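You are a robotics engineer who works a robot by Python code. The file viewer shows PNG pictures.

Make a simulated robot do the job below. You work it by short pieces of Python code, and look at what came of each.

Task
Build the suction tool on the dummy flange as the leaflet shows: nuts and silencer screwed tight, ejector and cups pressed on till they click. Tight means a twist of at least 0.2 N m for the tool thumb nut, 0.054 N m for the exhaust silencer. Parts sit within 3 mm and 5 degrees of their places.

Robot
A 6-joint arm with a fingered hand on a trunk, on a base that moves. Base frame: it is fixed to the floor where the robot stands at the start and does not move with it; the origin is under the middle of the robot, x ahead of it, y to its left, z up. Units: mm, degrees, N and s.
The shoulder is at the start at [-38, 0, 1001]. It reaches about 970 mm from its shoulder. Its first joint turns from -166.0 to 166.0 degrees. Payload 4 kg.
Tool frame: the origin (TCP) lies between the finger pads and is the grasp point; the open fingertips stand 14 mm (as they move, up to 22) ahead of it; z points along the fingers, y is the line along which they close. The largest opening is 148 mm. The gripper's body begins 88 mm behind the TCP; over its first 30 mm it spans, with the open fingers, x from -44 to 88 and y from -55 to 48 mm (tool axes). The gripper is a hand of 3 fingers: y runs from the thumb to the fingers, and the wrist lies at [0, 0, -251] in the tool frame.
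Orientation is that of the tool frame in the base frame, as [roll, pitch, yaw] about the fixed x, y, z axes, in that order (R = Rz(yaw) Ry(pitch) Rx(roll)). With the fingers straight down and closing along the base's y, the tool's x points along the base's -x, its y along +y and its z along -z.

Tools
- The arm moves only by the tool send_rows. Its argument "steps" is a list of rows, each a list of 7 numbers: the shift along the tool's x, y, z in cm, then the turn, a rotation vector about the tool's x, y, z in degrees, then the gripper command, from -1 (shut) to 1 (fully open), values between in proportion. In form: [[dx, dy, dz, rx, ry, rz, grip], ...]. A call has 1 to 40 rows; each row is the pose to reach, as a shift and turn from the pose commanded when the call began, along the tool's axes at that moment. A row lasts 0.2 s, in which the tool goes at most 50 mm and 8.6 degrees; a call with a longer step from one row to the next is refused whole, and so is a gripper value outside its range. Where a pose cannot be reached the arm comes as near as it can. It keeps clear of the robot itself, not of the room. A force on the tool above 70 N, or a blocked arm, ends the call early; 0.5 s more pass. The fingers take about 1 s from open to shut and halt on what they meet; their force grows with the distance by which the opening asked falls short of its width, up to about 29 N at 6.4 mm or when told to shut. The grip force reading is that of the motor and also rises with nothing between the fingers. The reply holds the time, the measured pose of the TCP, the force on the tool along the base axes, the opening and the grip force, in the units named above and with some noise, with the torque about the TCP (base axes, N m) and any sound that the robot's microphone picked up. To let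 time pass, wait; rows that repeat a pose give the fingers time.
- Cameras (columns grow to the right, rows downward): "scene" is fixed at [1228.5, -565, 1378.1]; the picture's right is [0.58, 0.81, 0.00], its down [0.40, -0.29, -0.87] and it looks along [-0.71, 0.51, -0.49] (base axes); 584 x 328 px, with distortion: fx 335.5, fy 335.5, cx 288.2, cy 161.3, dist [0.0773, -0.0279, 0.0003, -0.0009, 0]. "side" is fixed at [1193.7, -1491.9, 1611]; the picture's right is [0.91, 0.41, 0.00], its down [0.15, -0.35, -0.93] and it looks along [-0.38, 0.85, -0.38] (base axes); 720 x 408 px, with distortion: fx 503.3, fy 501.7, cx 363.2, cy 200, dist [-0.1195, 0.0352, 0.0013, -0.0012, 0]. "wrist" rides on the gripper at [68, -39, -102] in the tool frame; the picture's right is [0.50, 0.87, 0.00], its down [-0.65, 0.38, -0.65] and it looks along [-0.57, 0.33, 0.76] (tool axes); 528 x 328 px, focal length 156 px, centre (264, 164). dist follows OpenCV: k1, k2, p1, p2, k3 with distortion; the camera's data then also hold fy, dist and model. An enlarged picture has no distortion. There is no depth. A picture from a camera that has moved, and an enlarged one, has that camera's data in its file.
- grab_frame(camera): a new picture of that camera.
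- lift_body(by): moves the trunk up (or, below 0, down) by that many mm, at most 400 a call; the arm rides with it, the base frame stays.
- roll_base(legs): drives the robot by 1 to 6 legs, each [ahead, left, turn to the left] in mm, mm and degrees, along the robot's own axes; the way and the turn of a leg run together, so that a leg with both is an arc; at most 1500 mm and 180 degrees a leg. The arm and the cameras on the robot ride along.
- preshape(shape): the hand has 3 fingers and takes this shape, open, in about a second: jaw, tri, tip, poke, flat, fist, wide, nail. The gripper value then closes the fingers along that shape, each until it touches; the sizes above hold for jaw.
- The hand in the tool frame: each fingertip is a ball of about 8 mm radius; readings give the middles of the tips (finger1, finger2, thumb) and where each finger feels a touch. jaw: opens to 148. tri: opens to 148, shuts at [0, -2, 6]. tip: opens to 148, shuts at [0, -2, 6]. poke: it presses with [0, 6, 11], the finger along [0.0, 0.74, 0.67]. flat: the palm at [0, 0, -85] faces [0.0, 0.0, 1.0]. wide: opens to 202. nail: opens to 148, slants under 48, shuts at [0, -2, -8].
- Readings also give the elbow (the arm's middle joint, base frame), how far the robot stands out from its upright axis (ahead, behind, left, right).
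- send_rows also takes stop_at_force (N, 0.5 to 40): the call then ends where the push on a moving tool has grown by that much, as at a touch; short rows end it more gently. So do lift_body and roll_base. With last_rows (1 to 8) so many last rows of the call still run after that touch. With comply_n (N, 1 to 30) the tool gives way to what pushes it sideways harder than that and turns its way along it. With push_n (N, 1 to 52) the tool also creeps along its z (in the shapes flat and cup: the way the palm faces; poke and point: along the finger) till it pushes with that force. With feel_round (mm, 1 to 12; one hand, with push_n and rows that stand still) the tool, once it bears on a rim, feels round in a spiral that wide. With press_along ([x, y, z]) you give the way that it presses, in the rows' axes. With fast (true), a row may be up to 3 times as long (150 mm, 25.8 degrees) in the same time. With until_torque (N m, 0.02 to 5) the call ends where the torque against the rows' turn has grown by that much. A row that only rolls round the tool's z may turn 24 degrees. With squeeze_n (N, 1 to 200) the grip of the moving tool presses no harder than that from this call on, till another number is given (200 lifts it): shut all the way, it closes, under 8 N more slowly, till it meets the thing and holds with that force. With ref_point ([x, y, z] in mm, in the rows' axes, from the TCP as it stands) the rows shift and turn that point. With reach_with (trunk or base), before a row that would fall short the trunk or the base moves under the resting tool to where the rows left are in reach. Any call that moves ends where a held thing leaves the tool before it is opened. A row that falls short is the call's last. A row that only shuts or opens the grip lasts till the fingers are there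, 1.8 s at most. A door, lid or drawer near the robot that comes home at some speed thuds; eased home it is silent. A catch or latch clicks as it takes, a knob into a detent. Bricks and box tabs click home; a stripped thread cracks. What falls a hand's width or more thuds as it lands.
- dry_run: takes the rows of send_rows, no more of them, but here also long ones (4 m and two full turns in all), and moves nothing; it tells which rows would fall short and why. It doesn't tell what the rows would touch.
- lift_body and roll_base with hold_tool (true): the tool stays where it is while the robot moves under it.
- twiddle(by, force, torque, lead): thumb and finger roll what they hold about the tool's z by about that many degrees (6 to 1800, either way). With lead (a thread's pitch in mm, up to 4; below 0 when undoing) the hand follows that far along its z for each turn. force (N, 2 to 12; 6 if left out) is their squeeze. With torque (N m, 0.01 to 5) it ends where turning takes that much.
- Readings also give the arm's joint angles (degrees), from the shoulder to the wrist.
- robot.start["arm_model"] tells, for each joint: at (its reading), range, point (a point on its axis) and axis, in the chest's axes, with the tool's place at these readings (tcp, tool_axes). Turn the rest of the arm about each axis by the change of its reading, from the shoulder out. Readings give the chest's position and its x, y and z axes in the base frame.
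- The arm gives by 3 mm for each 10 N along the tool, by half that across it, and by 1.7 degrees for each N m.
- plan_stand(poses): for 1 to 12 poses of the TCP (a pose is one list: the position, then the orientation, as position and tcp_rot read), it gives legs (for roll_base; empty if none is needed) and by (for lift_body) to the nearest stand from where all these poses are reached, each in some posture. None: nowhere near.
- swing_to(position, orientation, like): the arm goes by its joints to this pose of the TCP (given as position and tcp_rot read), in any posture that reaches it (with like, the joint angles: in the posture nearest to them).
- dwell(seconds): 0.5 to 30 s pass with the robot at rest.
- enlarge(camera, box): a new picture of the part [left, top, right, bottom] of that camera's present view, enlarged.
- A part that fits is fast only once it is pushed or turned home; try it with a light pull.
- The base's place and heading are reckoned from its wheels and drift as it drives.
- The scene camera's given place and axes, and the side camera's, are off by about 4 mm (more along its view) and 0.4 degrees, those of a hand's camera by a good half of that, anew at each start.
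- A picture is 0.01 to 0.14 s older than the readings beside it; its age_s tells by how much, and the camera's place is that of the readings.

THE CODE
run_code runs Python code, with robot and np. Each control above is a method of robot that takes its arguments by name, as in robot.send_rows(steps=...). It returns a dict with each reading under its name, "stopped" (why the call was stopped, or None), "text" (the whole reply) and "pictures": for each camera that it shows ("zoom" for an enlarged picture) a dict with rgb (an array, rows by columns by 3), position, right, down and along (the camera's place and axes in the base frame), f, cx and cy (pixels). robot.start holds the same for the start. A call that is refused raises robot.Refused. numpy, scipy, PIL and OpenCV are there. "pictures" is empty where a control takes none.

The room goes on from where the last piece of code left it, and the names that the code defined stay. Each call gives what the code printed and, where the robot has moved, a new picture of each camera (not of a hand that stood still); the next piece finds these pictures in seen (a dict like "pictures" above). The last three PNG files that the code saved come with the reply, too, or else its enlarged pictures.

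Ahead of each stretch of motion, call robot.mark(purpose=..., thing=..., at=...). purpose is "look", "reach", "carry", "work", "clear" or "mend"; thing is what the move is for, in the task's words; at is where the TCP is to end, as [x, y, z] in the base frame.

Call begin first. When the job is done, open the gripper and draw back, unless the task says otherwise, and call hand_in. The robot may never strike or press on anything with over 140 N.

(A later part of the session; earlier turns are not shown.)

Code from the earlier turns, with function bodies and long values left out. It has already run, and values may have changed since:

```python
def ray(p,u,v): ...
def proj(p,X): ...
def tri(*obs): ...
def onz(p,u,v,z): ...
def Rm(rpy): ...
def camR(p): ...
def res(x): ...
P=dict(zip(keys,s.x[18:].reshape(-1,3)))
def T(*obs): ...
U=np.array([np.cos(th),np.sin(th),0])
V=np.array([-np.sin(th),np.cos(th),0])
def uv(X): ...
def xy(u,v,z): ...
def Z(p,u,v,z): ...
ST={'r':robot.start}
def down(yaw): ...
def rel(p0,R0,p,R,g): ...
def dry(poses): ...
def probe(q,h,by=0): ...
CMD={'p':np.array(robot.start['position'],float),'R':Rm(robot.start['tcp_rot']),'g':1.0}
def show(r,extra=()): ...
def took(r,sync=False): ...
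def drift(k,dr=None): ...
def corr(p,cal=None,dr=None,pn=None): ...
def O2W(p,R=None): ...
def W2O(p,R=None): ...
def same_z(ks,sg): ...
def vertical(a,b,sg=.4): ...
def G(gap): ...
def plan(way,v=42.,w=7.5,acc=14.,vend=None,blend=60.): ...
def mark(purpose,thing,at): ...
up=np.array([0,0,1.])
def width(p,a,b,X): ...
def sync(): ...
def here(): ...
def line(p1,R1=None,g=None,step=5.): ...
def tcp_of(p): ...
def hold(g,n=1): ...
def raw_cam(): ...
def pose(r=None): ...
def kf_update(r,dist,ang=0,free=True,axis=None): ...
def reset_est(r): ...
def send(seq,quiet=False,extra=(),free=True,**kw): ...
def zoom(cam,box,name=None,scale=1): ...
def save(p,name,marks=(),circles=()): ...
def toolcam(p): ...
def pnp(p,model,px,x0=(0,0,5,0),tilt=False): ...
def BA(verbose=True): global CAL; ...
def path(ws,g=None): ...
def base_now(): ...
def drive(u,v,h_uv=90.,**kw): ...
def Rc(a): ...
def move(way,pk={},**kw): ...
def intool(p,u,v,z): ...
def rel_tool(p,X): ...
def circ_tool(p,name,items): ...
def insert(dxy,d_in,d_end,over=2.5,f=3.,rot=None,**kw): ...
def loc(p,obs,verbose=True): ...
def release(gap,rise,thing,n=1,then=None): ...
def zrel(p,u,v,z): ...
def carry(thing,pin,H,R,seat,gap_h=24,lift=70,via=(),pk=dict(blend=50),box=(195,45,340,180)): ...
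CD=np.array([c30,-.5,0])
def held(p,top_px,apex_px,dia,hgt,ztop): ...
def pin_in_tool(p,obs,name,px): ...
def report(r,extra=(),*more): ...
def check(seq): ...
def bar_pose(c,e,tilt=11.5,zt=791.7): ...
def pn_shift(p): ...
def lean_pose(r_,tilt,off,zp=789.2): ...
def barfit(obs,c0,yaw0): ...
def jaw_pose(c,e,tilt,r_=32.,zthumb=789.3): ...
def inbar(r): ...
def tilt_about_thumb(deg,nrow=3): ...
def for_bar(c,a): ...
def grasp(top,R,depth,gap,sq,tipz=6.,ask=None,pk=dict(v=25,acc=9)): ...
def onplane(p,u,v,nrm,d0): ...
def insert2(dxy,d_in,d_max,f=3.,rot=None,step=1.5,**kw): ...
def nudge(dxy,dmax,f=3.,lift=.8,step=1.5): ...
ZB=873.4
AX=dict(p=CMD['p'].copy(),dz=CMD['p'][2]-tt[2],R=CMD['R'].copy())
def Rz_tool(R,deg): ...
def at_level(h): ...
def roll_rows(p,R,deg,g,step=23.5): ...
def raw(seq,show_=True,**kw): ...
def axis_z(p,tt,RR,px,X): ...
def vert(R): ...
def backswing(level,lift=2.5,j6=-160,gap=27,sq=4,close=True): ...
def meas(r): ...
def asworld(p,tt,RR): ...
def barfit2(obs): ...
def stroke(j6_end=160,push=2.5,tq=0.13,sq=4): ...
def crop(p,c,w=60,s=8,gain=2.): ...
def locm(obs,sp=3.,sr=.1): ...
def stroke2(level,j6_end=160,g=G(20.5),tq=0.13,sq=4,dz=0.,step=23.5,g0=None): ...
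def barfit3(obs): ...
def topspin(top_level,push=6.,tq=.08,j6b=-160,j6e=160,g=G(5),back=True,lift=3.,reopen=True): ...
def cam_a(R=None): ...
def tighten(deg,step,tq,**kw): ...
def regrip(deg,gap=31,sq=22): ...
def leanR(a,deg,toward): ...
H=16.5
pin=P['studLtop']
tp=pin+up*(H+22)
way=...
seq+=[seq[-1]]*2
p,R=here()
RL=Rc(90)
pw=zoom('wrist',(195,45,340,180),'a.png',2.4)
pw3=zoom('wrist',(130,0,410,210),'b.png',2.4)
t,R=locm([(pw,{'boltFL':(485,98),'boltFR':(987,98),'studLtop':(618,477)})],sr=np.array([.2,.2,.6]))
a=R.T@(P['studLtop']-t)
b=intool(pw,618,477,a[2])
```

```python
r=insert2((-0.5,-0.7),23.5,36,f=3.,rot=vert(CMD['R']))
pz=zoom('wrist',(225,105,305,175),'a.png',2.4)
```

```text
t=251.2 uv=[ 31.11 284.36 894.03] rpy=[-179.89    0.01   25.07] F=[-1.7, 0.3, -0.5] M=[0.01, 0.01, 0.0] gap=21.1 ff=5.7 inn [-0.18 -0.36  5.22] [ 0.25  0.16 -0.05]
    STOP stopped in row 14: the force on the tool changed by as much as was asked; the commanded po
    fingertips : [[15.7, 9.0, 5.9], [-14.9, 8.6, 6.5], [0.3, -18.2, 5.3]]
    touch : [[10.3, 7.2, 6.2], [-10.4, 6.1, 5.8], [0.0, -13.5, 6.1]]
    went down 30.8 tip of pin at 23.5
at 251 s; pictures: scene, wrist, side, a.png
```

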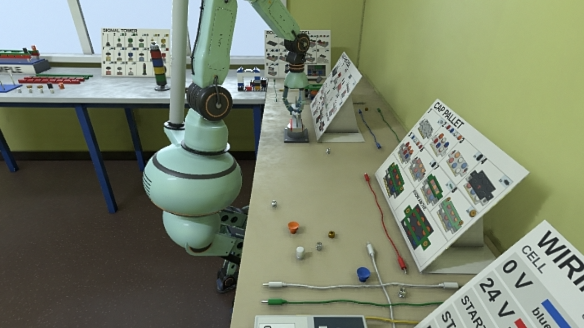

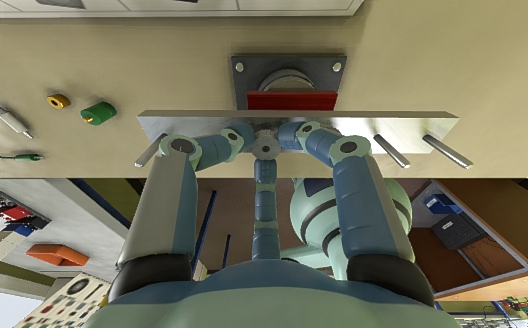

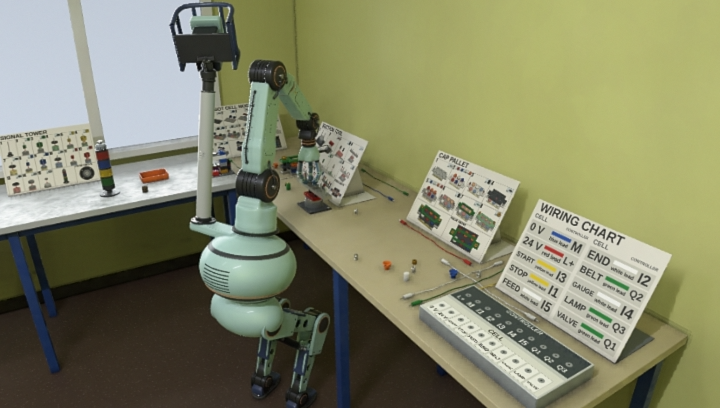

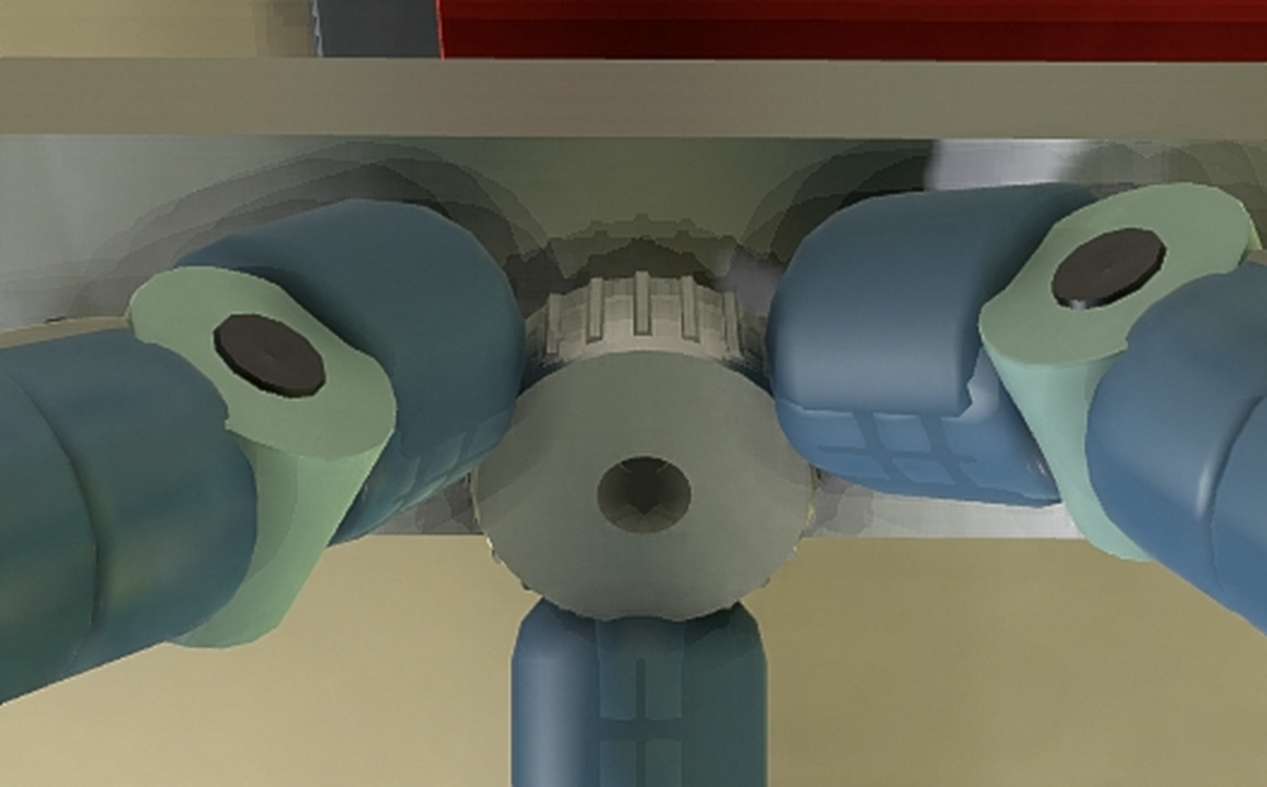

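```python
AX['p']=CMD['p']+CMD['R']@np.array([.8,0,0]); J6=lambda:ST['r']['joint angles'][6]
def cycle(top,first=False,press=2.4,g=G(6),drop=.85,j6b=-163,j6e=163):
    R=vert(CMD['R']); hi=at_level(top+8.3+2.5); lo=at_level(top+8.3-press)
    seq=[]
    if first: seq+=[(CMD['p'].copy(),R,G(28)),((CMD['p']+hi)/2,R,G(28)),(hi,R,G(28))]
    else: seq+=[(hi,R,g)]
    rr=roll_rows(hi,R,j6b-J6(),g); R=rr[-1][1]
    if first: rr=[(p_,R_,G(18) if i<1 else g) for i,(p_,R_,_) in enumerate(rr)]
    seq+=rr+[((hi+lo)/2-up*.5,R,g),(lo,R,g)]
    rr=roll_rows(lo,R,j6e-j6b,g); n=len(rr)
    seq+=[(p_-up*drop*(i+1)/n,R_,g_) for i,(p_,R_,g_) in enumerate(rr)]
    r=raw(seq,squeeze_n=10); m=meas(r)[0]
    print('   meas-AX',m-AX['p'],'top level',round(m[2]-14.6-ZB,2))
    if r['stopped']: CMD['p']=m
    return r
mark('work','tool thumb nut',O2W(at_level(22)))
r=cycle(18.2,first=True)
pz=zoom('wrist',(245,125,285,160),'a.png',2.)
if not r['stopped']:
    r=cycle(17.5); pz=zoom('wrist',(245,125,285,160),'b.png',2.)
```

```text
t=258.6 z=905.4 j6=163.0 F=[-0.2, -0.7, 7.3] M=[-0.07, 0.03, 0.02] gap=6.2 ff=0.0  {'touch': [[8.6, 3.7, 15.6], [-8.4, 5.4, 15.2], None]}
   meas-AX [ 0.92  0.25 11.19] top level 17.22
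t=265.6 z=905.2 j6=162.7 F=[1.2, -1.1, 9.2] M=[-0.05, 0.01, 0.06] gap=5.8 ff=0.0  {'touch': [[9.0, 3.4, 14.3], [-8.6, 4.3, 15.0], None]}
   meas-AX [ 0.52 -0.13 10.91] top level 16.95
at 266 s; pictures: scene, wrist, side, a.png, b.png
```

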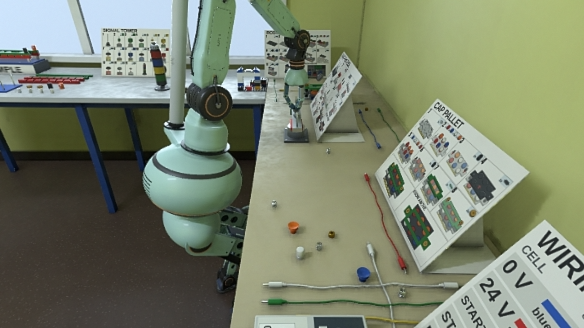

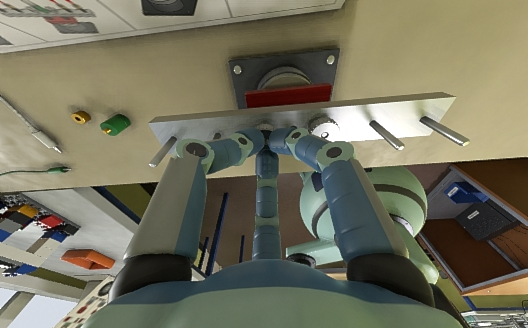

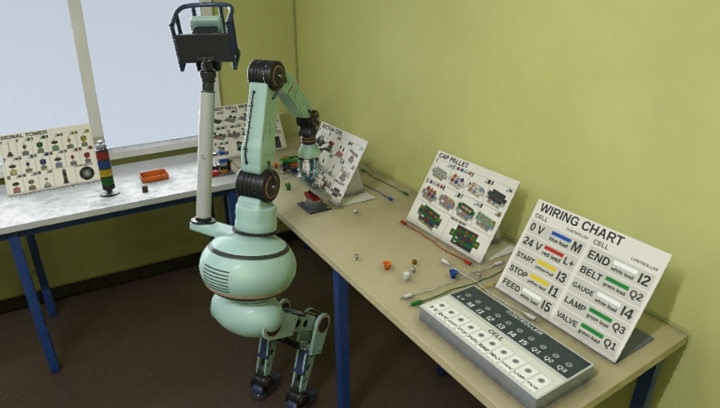

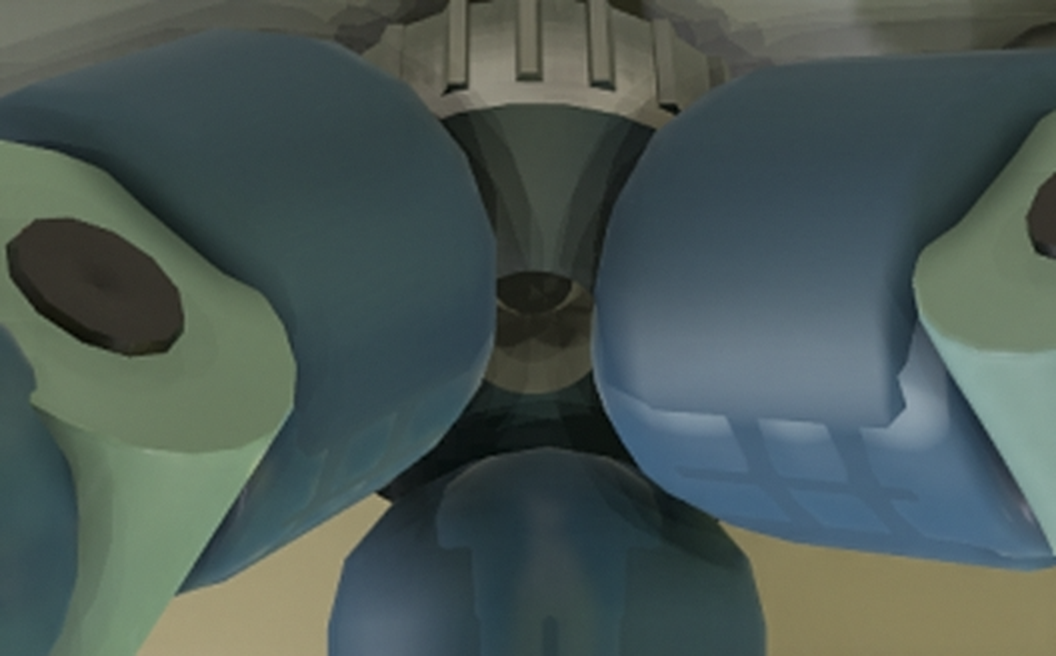

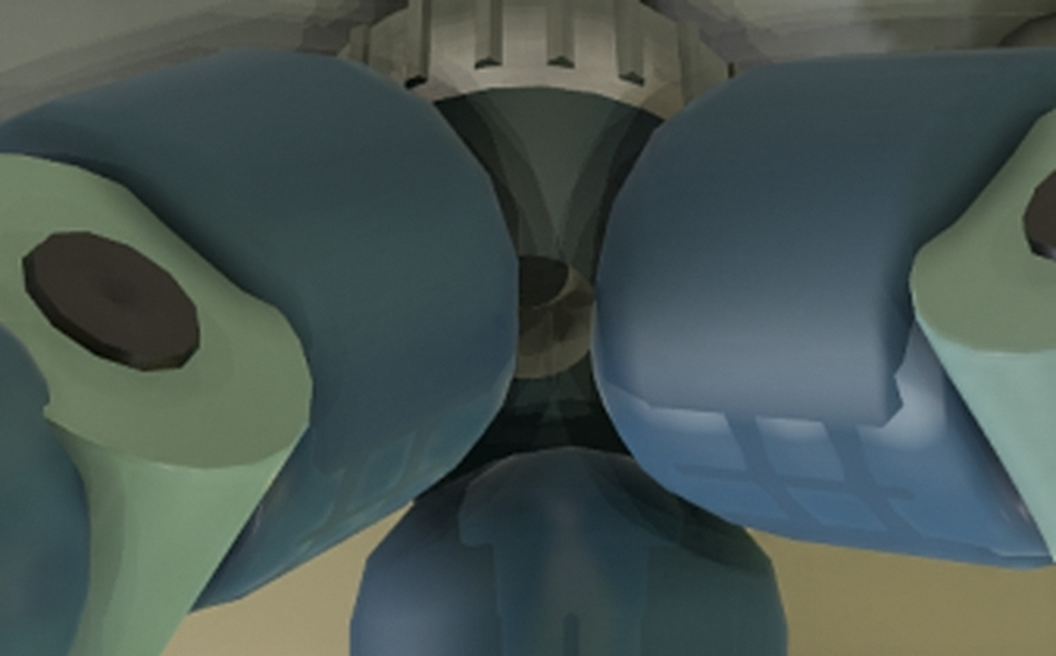

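```python
r=cycle(16.9,drop=.8); pz=zoom('wrist',(245,125,285,160),'a.png',2.)
if not r['stopped']:
    r=cycle(16.1,drop=.8); pz=zoom('wrist',(245,125,285,160),'b.png',2.)
```

```text
t=272.7 z=904.0 j6=163.4 F=[0.7, -1.4, 8.2] M=[-0.1, -0.02, -0.01] gap=6.3 ff=0.1  {'touch': [[7.7, 4.2, 15.0], [-8.8, 4.1, 15.7], None]}
   meas-AX [ 0.17 -0.16  9.34] top level 15.37
t=279.8 z=903.8 j6=162.9 F=[-1.5, -1.8, 8.9] M=[-0.08, 0.05, 0.04] gap=5.5 ff=0.1  {'touch': [[9.3, 4.8, 15.3], [-9.2, 3.8, 15.0], None]}
   meas-AX [0.32 0.05 9.9 ] top level 15.93
at 280 s; pictures: scene, wrist, side, a.png, b.png
```

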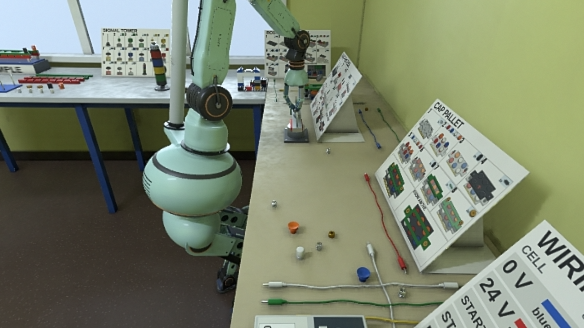

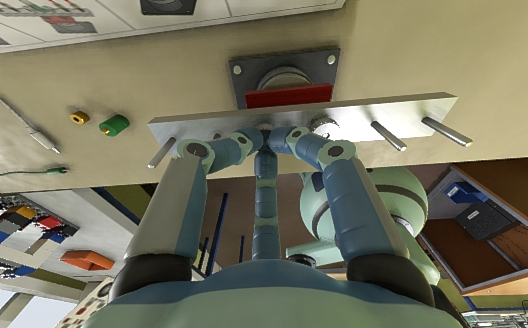

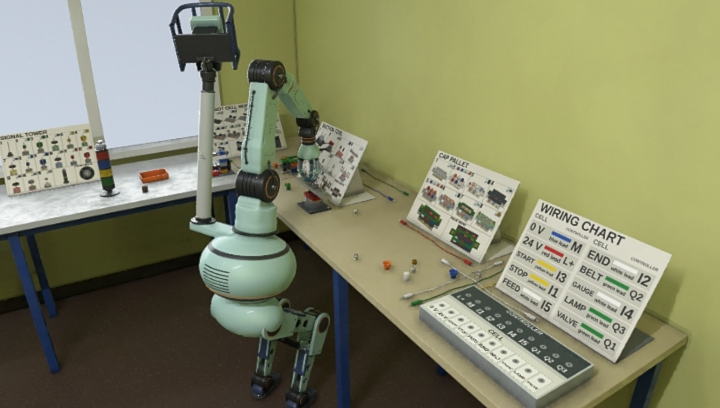

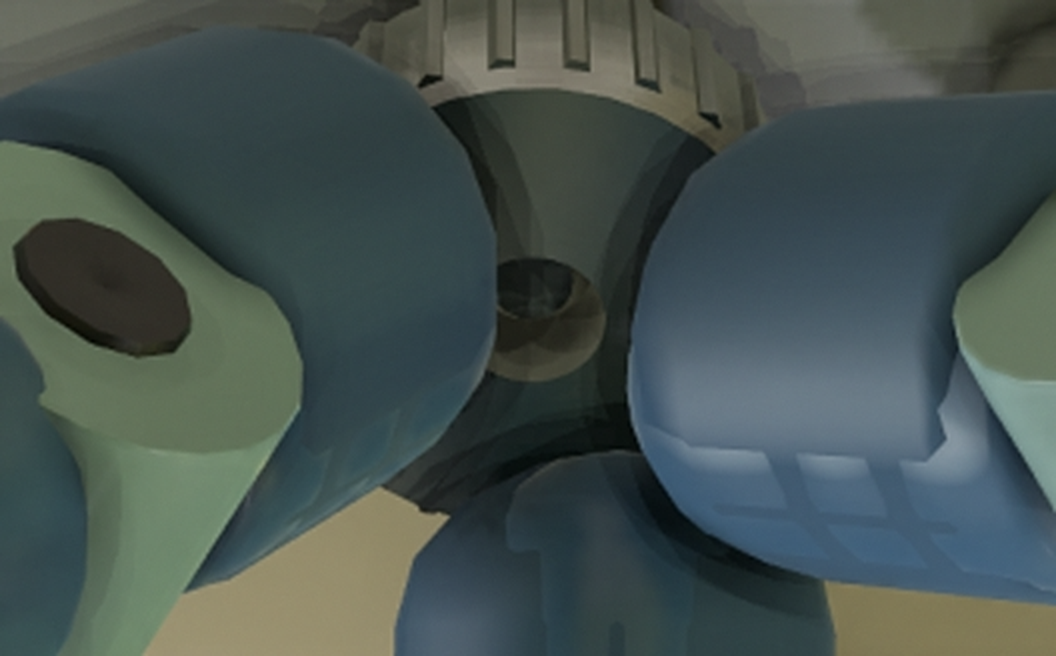

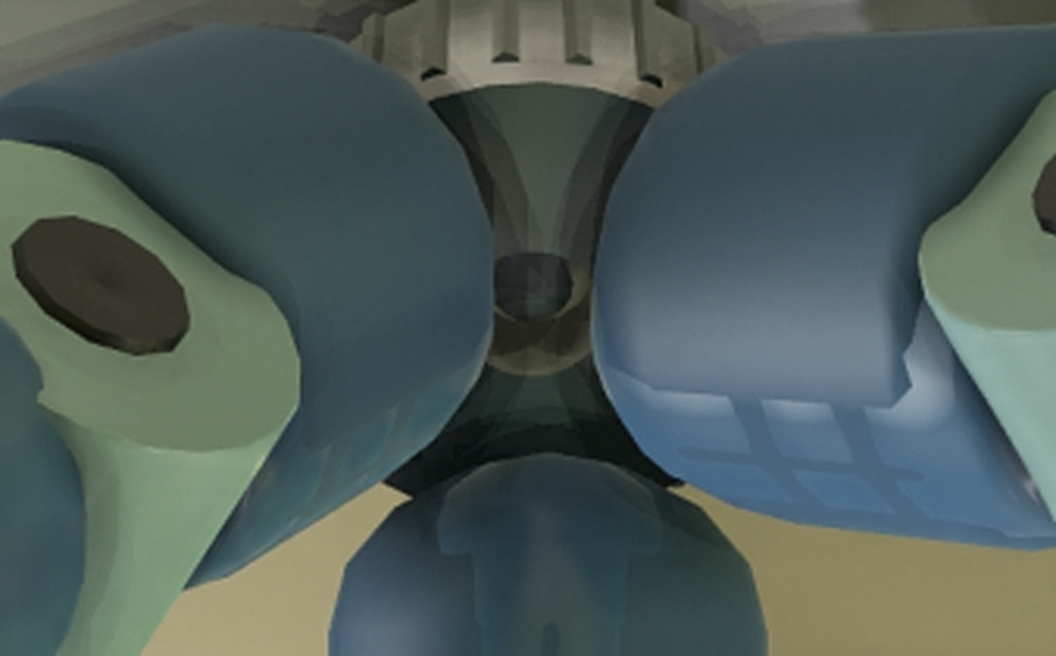

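```python
r=cycle(15.4,drop=.8); pz=zoom('wrist',(245,125,285,160),'b.png',2.)
```

```text
t=286.7 z=903.6 j6=162.6 F=[1.0, 0.1, 4.8] M=[-0.03, 0.01, 0.02] gap=7.3 ff=0.0  {'touch': [[9.5, 3.9, 14.0], [-10.2, 3.9, 15.3], None]}
   meas-AX [0.33 0.54 8.92] top level 14.95
at 287 s; pictures: scene, wrist, side, b.png
```

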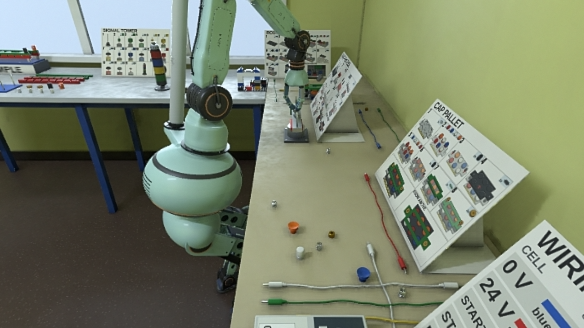

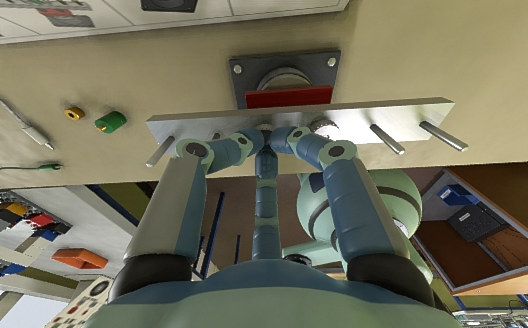

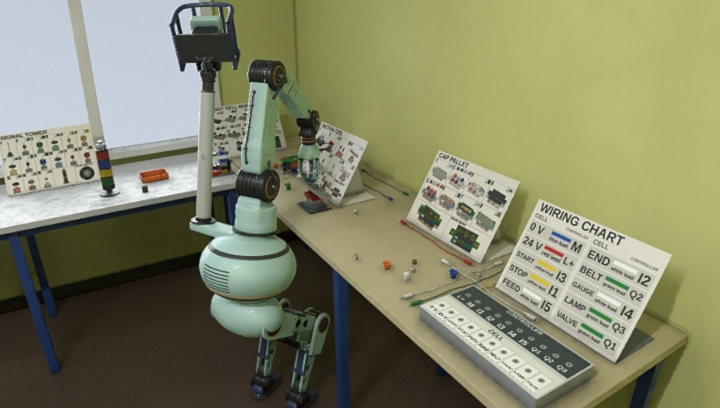

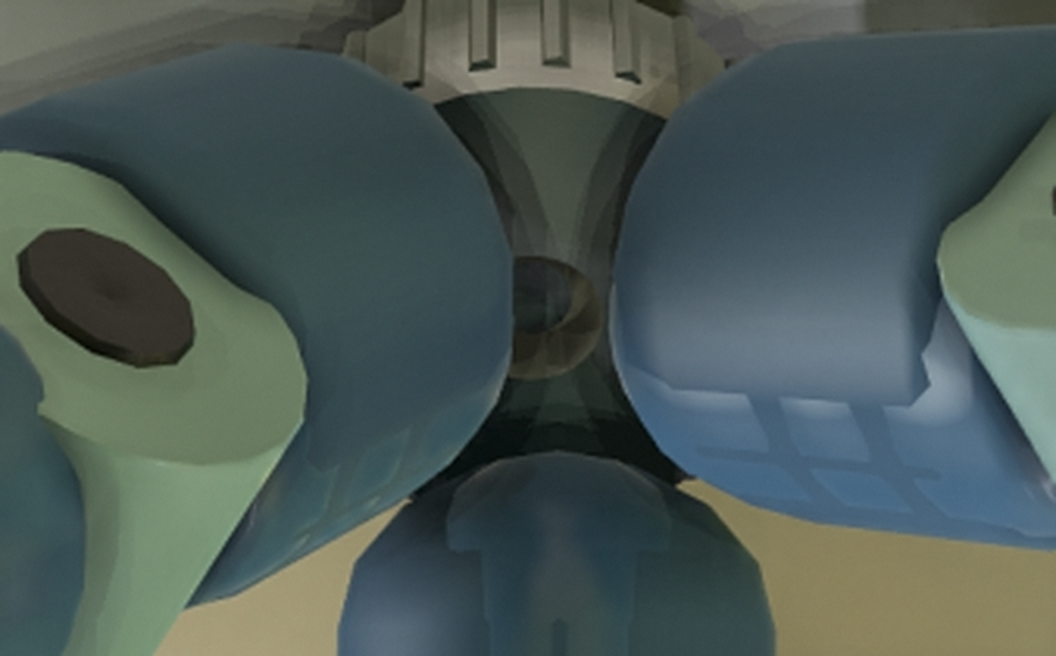

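```python
j6w=J6()-(107.3-cam_a()); print(cam_a(),j6w)
r=cycle(14.6,drop=.3,j6b=j6w-130,j6e=j6w); print(cam_a())
pz=zoom('wrist',(245,125,285,160),'b.png',2.)
R=vert(CMD['R']); p=at_level(9.8)
r=raw([(at_level(25),R,G(20)),(at_level(24),R,G(32)),(at_level(17),R,G(32)),(at_level(11.5),R,G(32)),(p,R,G(32)),(p,R,G(32))])
print(r['fingertips'],meas(r)[0]-p)
pb0=zoom('wrist',(225,105,305,175),'a.png',2.4)
```

```text
83.77043891891583 139.07043891891584
t=290.8 z=903.5 j6=139.2 F=[1.3, -0.7, 8.1] M=[0.01, -0.04, 0.02] gap=5.1 ff=0.1  {'touch': [[9.9, 3.2, 15.2], [-9.3, 4.0, 15.0], [-0.6, -11.3, 14.9]]}
   meas-AX [0.44 0.25 9.46] top level 15.5
107.29999999999997
t=292.1 z=890.1 j6=139.5 F=[1.3, 0.3, -0.9] M=[-0.05, 0.04, -0.07] gap=32.3 ff=0.2  {}
[[21.4, 12.2, 5.2], [-21.2, 12.4, 5.8], [0.0, -24.5, 5.6]] [ 0.88 -0.23  0.61]
at 292 s; pictures: scene, wrist, side, b.png, a.png
```

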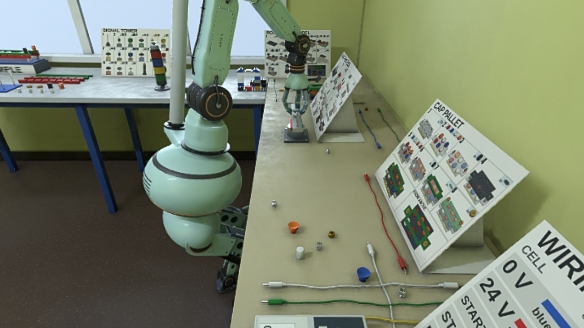

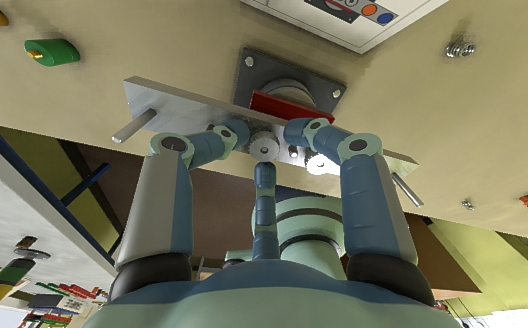

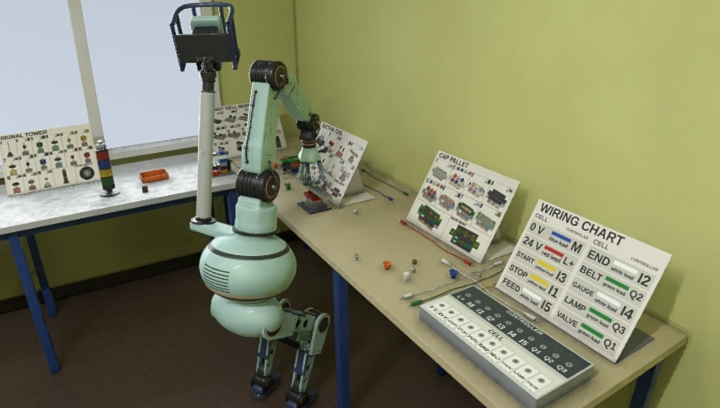

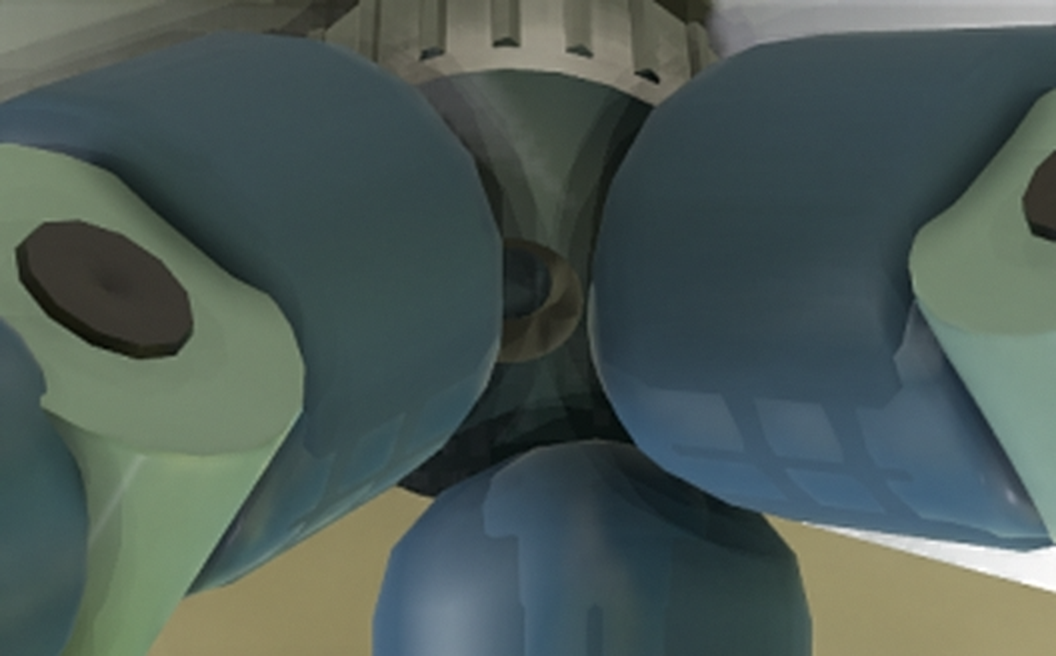

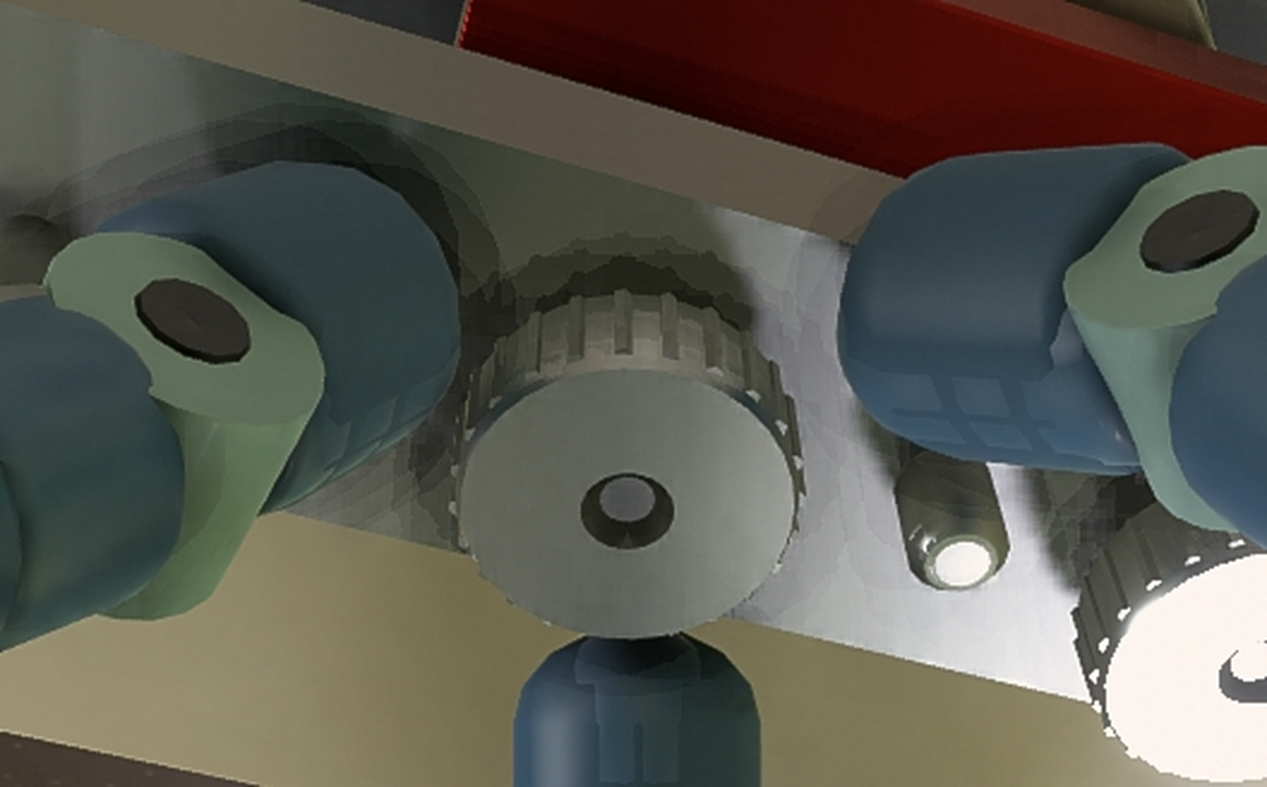

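```python
p=CMD['p']+W2O(xy(-.7,-.2,0))-W2O(xy(0,0,0)); R=CMD['R']
r=raw([(p,R,-1.)]*2,squeeze_n=29)
if r['stopped']: CMD['p']=meas(r)[0]
for k in range(2):
    if k: 
        r=regrip(107.3-cam_a(),gap=31,sq=29)
        if r['stopped']: break
    r=tighten(22.4,2.8,.27)
    pb1=zoom('wrist',(225,105,305,175),'ab'[k]+'.png',2.4)
    if r['stopped']: break
```

```text
t=293.4 z=888.6 j6=139.7 F=[-1.4, 1.4, 0.8] M=[-0.01, 0.0, 0.0] gap=17.3 ff=19.9  {'touch': [[10.3, 6.2, 5.0], [-11.8, 6.4, 3.8], [-0.2, -11.7, 4.0]]}
t=295.4 z=888.6 j6=162.2 F=[-0.6, 2.6, 0.3] M=[0.02, 0.0, 0.09] gap=16.5 ff=29.0  {'touch': [[11.3, 5.0, 5.4], [-9.9, 8.0, 4.1], [-0.4, -10.7, 5.5]]}
[[13.7, 5.6, 4.9], [-12.1, 9.3, 3.8], [-0.3, -12.2, 5.0]] 84.89999999999998
t=298.1 z=888.5 j6=140.1 F=[-2.1, 1.4, -0.3] M=[-0.03, -0.04, 0.03] gap=21.2 ff=28.7  {'mean force': [-0.56, 0.14, 0.26], 'touch': [[10.7, 6.5, 5.4], [-11.2, 7.4, 4.6], [-0.8, -11.2, 4.8]]}
t=300.1 z=888.5 j6=162.1 F=[-2.9, 1.8, 0.2] M=[0.01, 0.03, 0.08] gap=21.0 ff=29.2  {'touch': [[11.3, 4.7, 4.4], [-10.3, 7.3, 4.9], [-0.3, -11.0, 6.1]]}
[[15.8, 7.2, 4.7], [-14.0, 11.0, 4.8], [0.2, -15.8, 4.6]] 84.89999999999999
at 300 s; pictures: scene, wrist, side, a.png, b.png
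```

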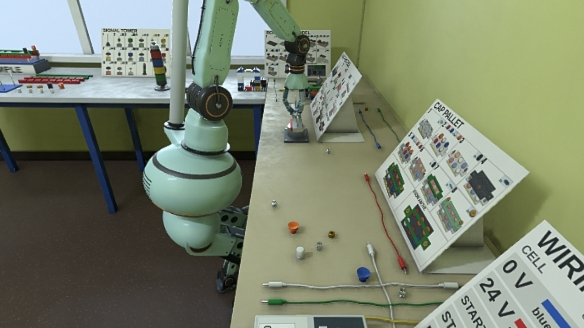

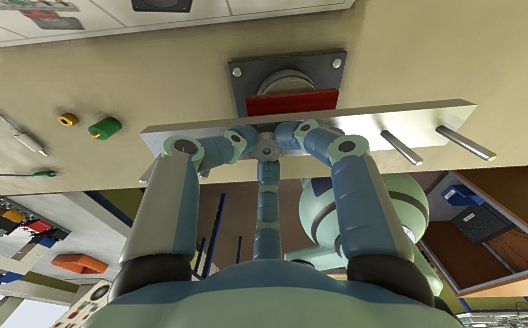

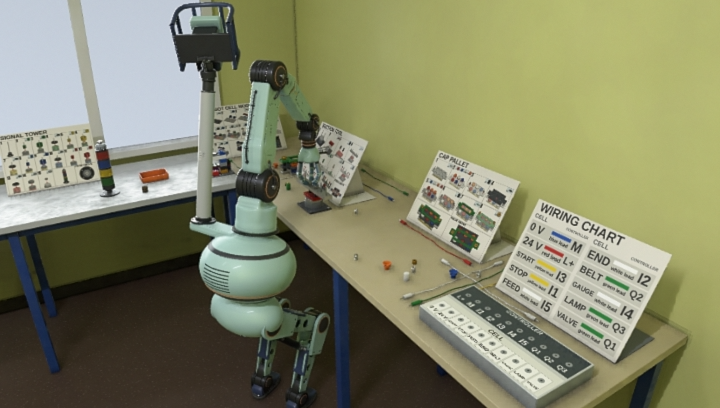

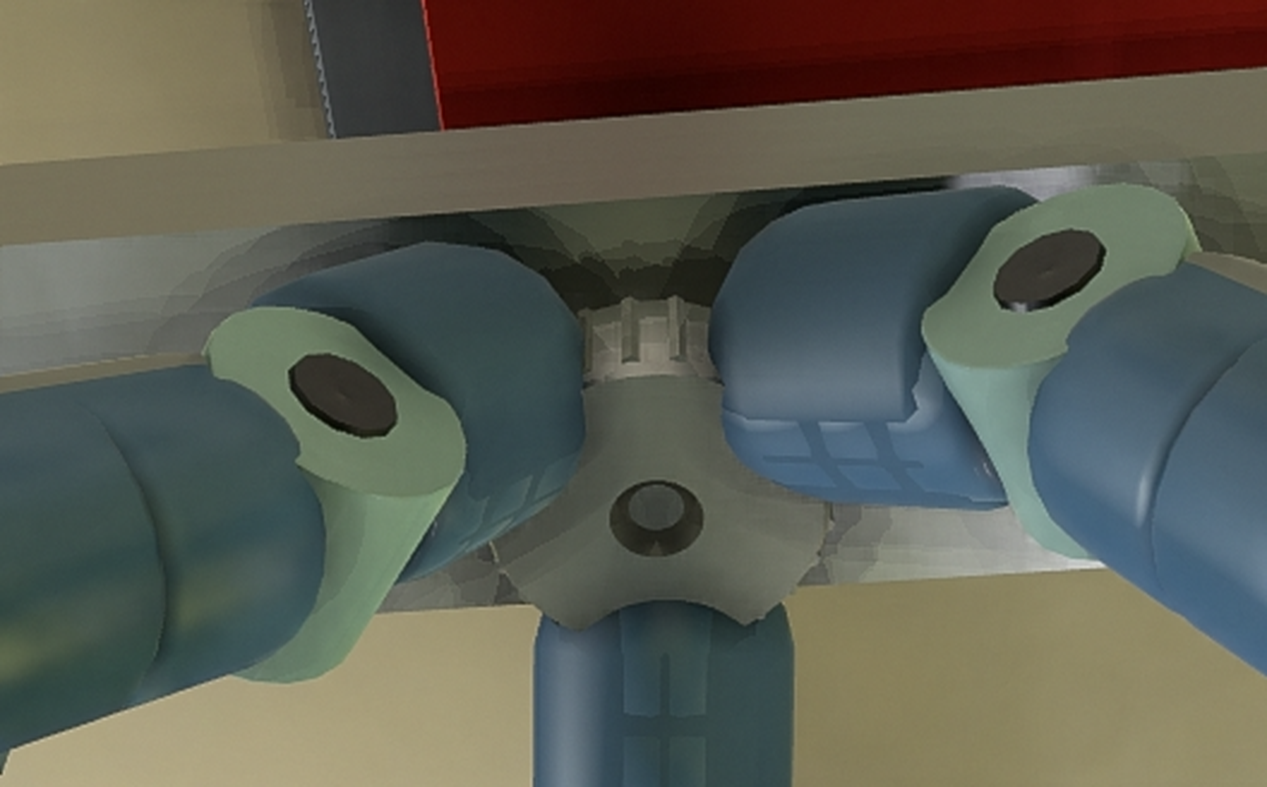

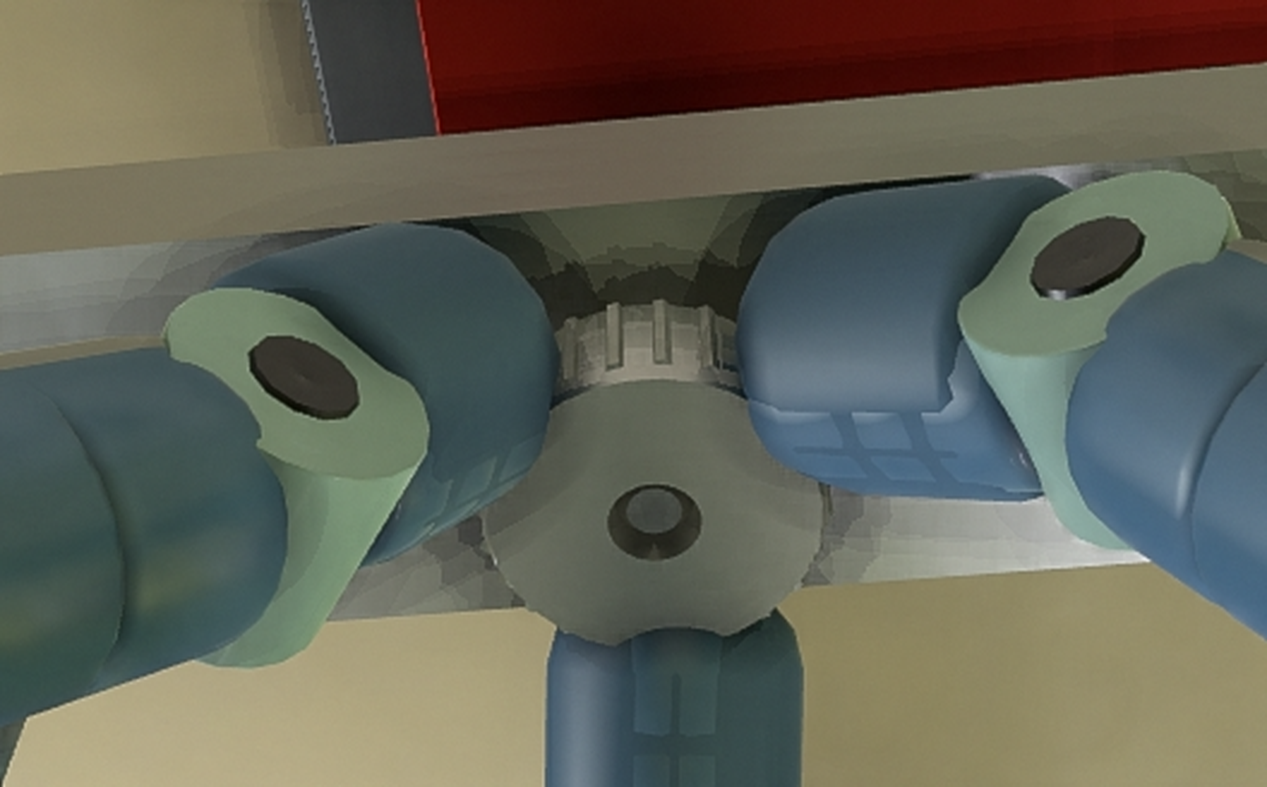

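```python
for k in range(2):
    r=regrip(107.8-cam_a(),gap=31,sq=22)
    if r['stopped']: break
    print(r['fingertips'])
    r=tighten(23.2,2.9,.27)
    pb1=zoom('wrist',(225,105,305,175),'ab'[k]+'.png',2.4)
    if r['stopped']: break
```

```text
t=303.2 z=889.2 j6=139.3 F=[-0.7, 0.5, -0.7] M=[0.01, 0.05, -0.01] gap=20.8 ff=17.1  {'mean force': [-0.08, 1.17, -0.02], 'touch': [[10.2, 5.8, 5.2], [-12.1, 5.6, 5.2], [-0.3, -11.6, 5.9]]}
[[13.6, 8.2, 5.5], [-16.1, 10.0, 5.0], [0.2, -16.1, 5.6]]
t=306.5 z=889.3 j6=162.4 F=[-0.4, -0.2, 0.3] M=[-0.03, 0.04, 0.17] gap=21.0 ff=21.8  {'touch': [[10.9, 6.5, 5.6], [-10.1, 7.1, 5.0], [0.0, -11.5, 5.5]]}
[[15.1, 8.6, 5.3], [-15.0, 8.8, 5.5], [0.0, -15.9, 4.6]] 84.6
t=309.3 z=888.4 j6=139.8 F=[0.5, 1.0, -0.1] M=[0.06, -0.01, 0.04] gap=22.0 ff=15.4  {'mean force': [-0.28, 0.6, 0.39], 'touch': [[11.2, 7.4, 5.1], [-10.0, 5.9, 5.4], [-0.1, -12.8, 4.5]]}
[[15.7, 9.0, 5.1], [-15.0, 8.8, 5.5], [0.7, -14.6, 3.3]]
t=311.8 z=889.7 j6=162.2 F=[0.8, -0.4, 0.1] M=[0.0, 0.02, 0.19] gap=20.8 ff=21.9  {'touch': [[10.9, 5.3, 5.1], [-9.5, 8.6, 5.2], [0.6, -12.2, 4.9]]}
[[15.6, 6.3, 5.6], [-12.8, 10.5, 4.4], [0.0, -14.6, 4.5]] 84.6
at 312 s; pictures: scene, wrist, side, a.png, b.png
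```

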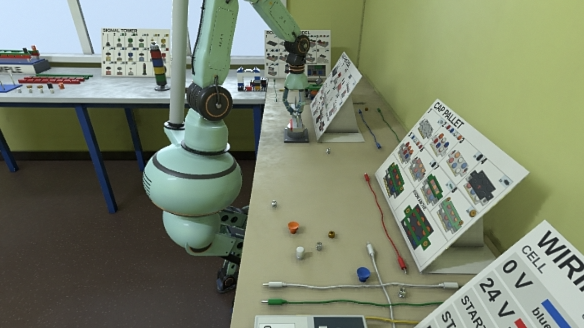

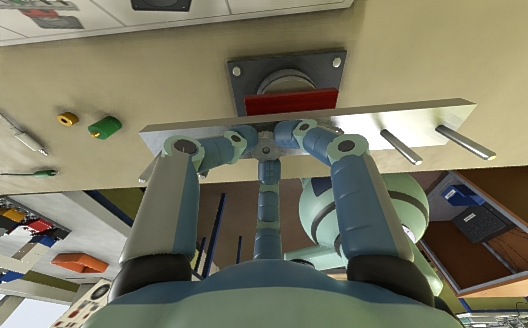

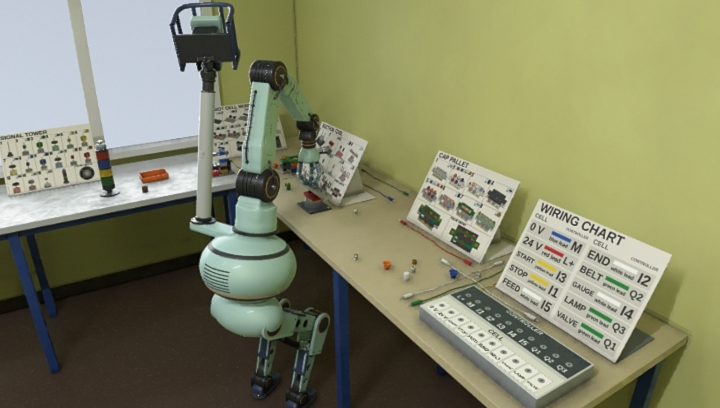

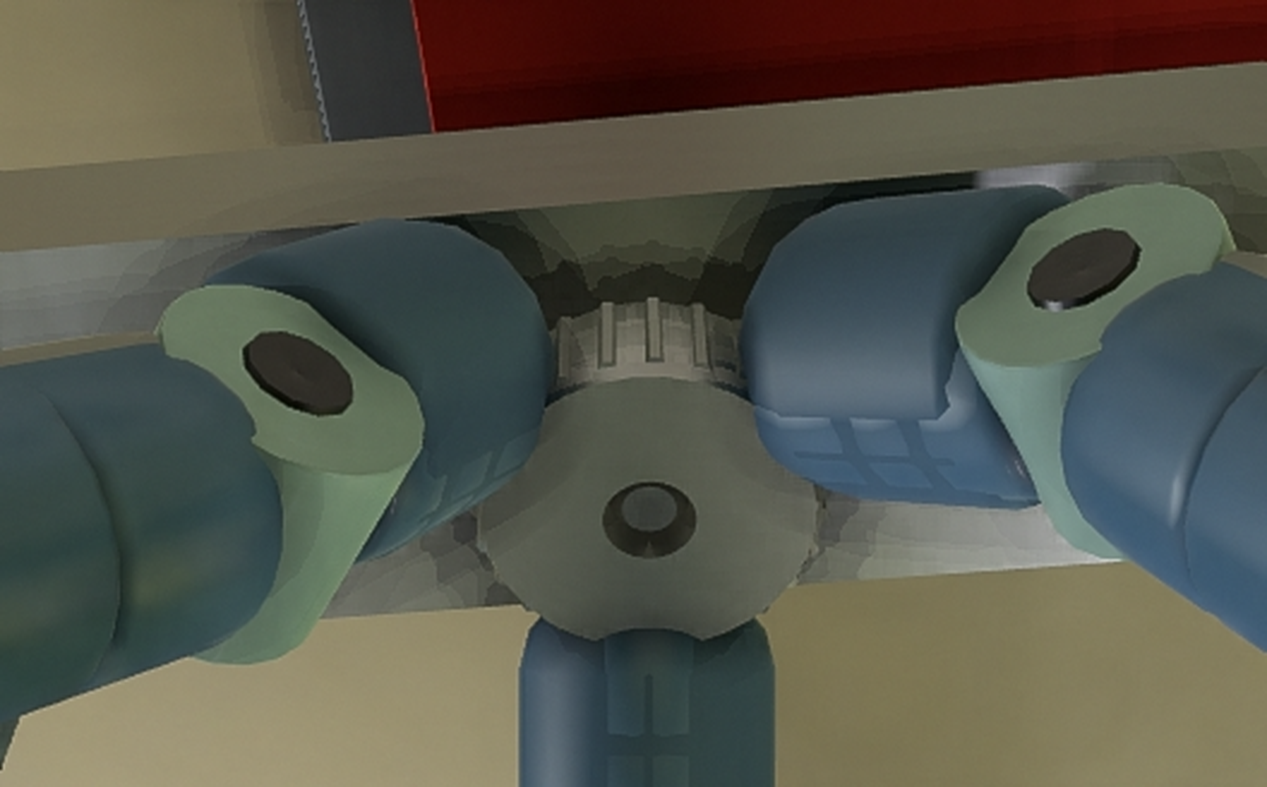

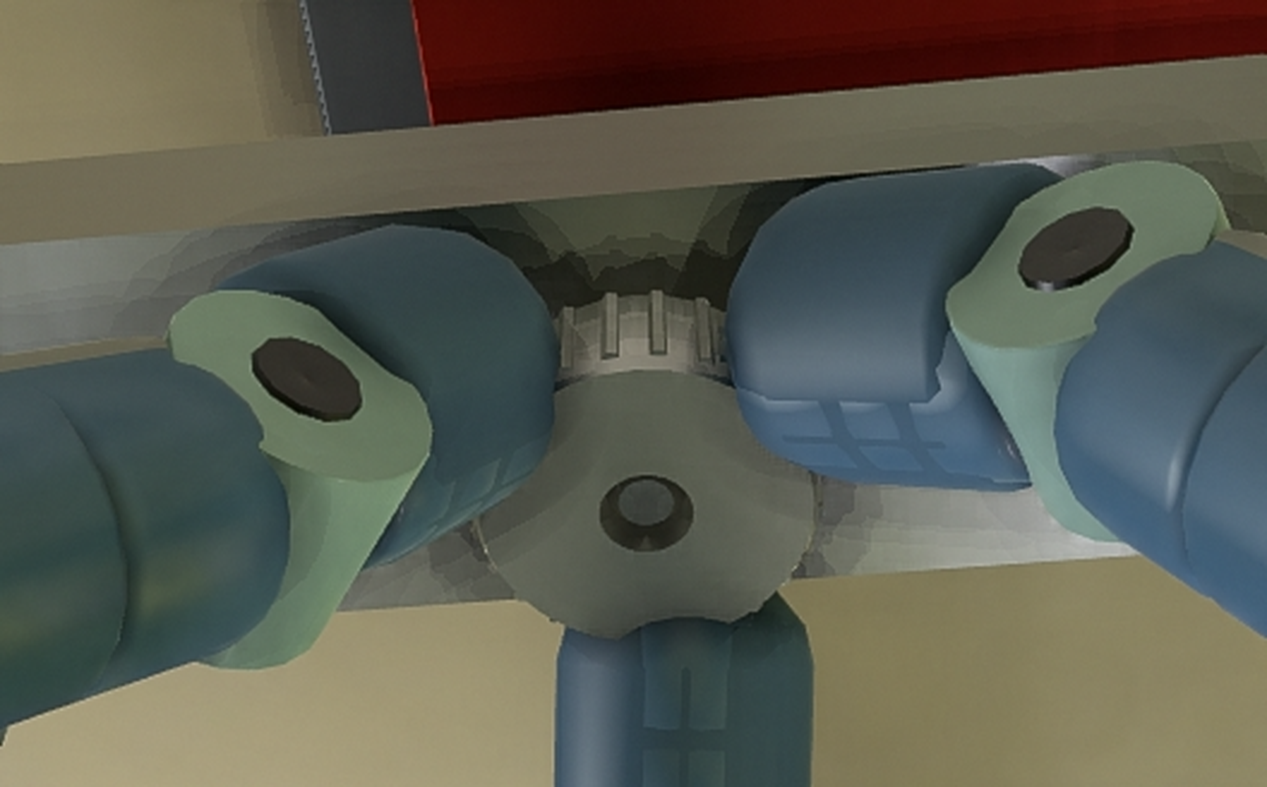

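```python
for k in range(2):
    r=regrip(107.8-cam_a(),gap=31,sq=29)
    if r['stopped']: break
    print(r['fingertips'])
    r=tighten(23.2,2.32,.26)
    pb1=zoom('wrist',(225,105,305,175),'ab'[k]+'.png',2.4)
    if r['stopped'] or r['moment'][2]>.265: break
```

```text
t=314.7 z=889.7 j6=139.3 F=[-0.8, 1.2, 0.1] M=[0.01, -0.03, -0.02] gap=19.8 ff=19.8  {'mean force': [-0.29, 1.03, -0.04], 'touch': [[11.3, 6.2, 4.8], [-12.1, 6.0, 4.5], [-0.4, -12.4, 5.7]]}
[[14.2, 8.1, 4.6], [-16.0, 7.7, 5.2], [0.2, -16.1, 3.8]]
t=318.4 z=888.5 j6=159.4 F=[-0.4, -0.5, 0.1] M=[-0.06, 0.0, 0.2] gap=19.9 ff=28.7 stopped in row 10: the torque grew by the amount asked; the commanded pose is now the measured one {'touch': [[11.7, 6.5, 4.8], [-10.5, 7.0, 5.0], [0.2, -10.2, 5.4]]}
[[15.3, 8.3, 4.7], [-13.6, 9.0, 5.1], [-0.8, -15.0, 5.4]] 88.03765679331882
at 318 s; pictures: scene, wrist, side, a.png
```

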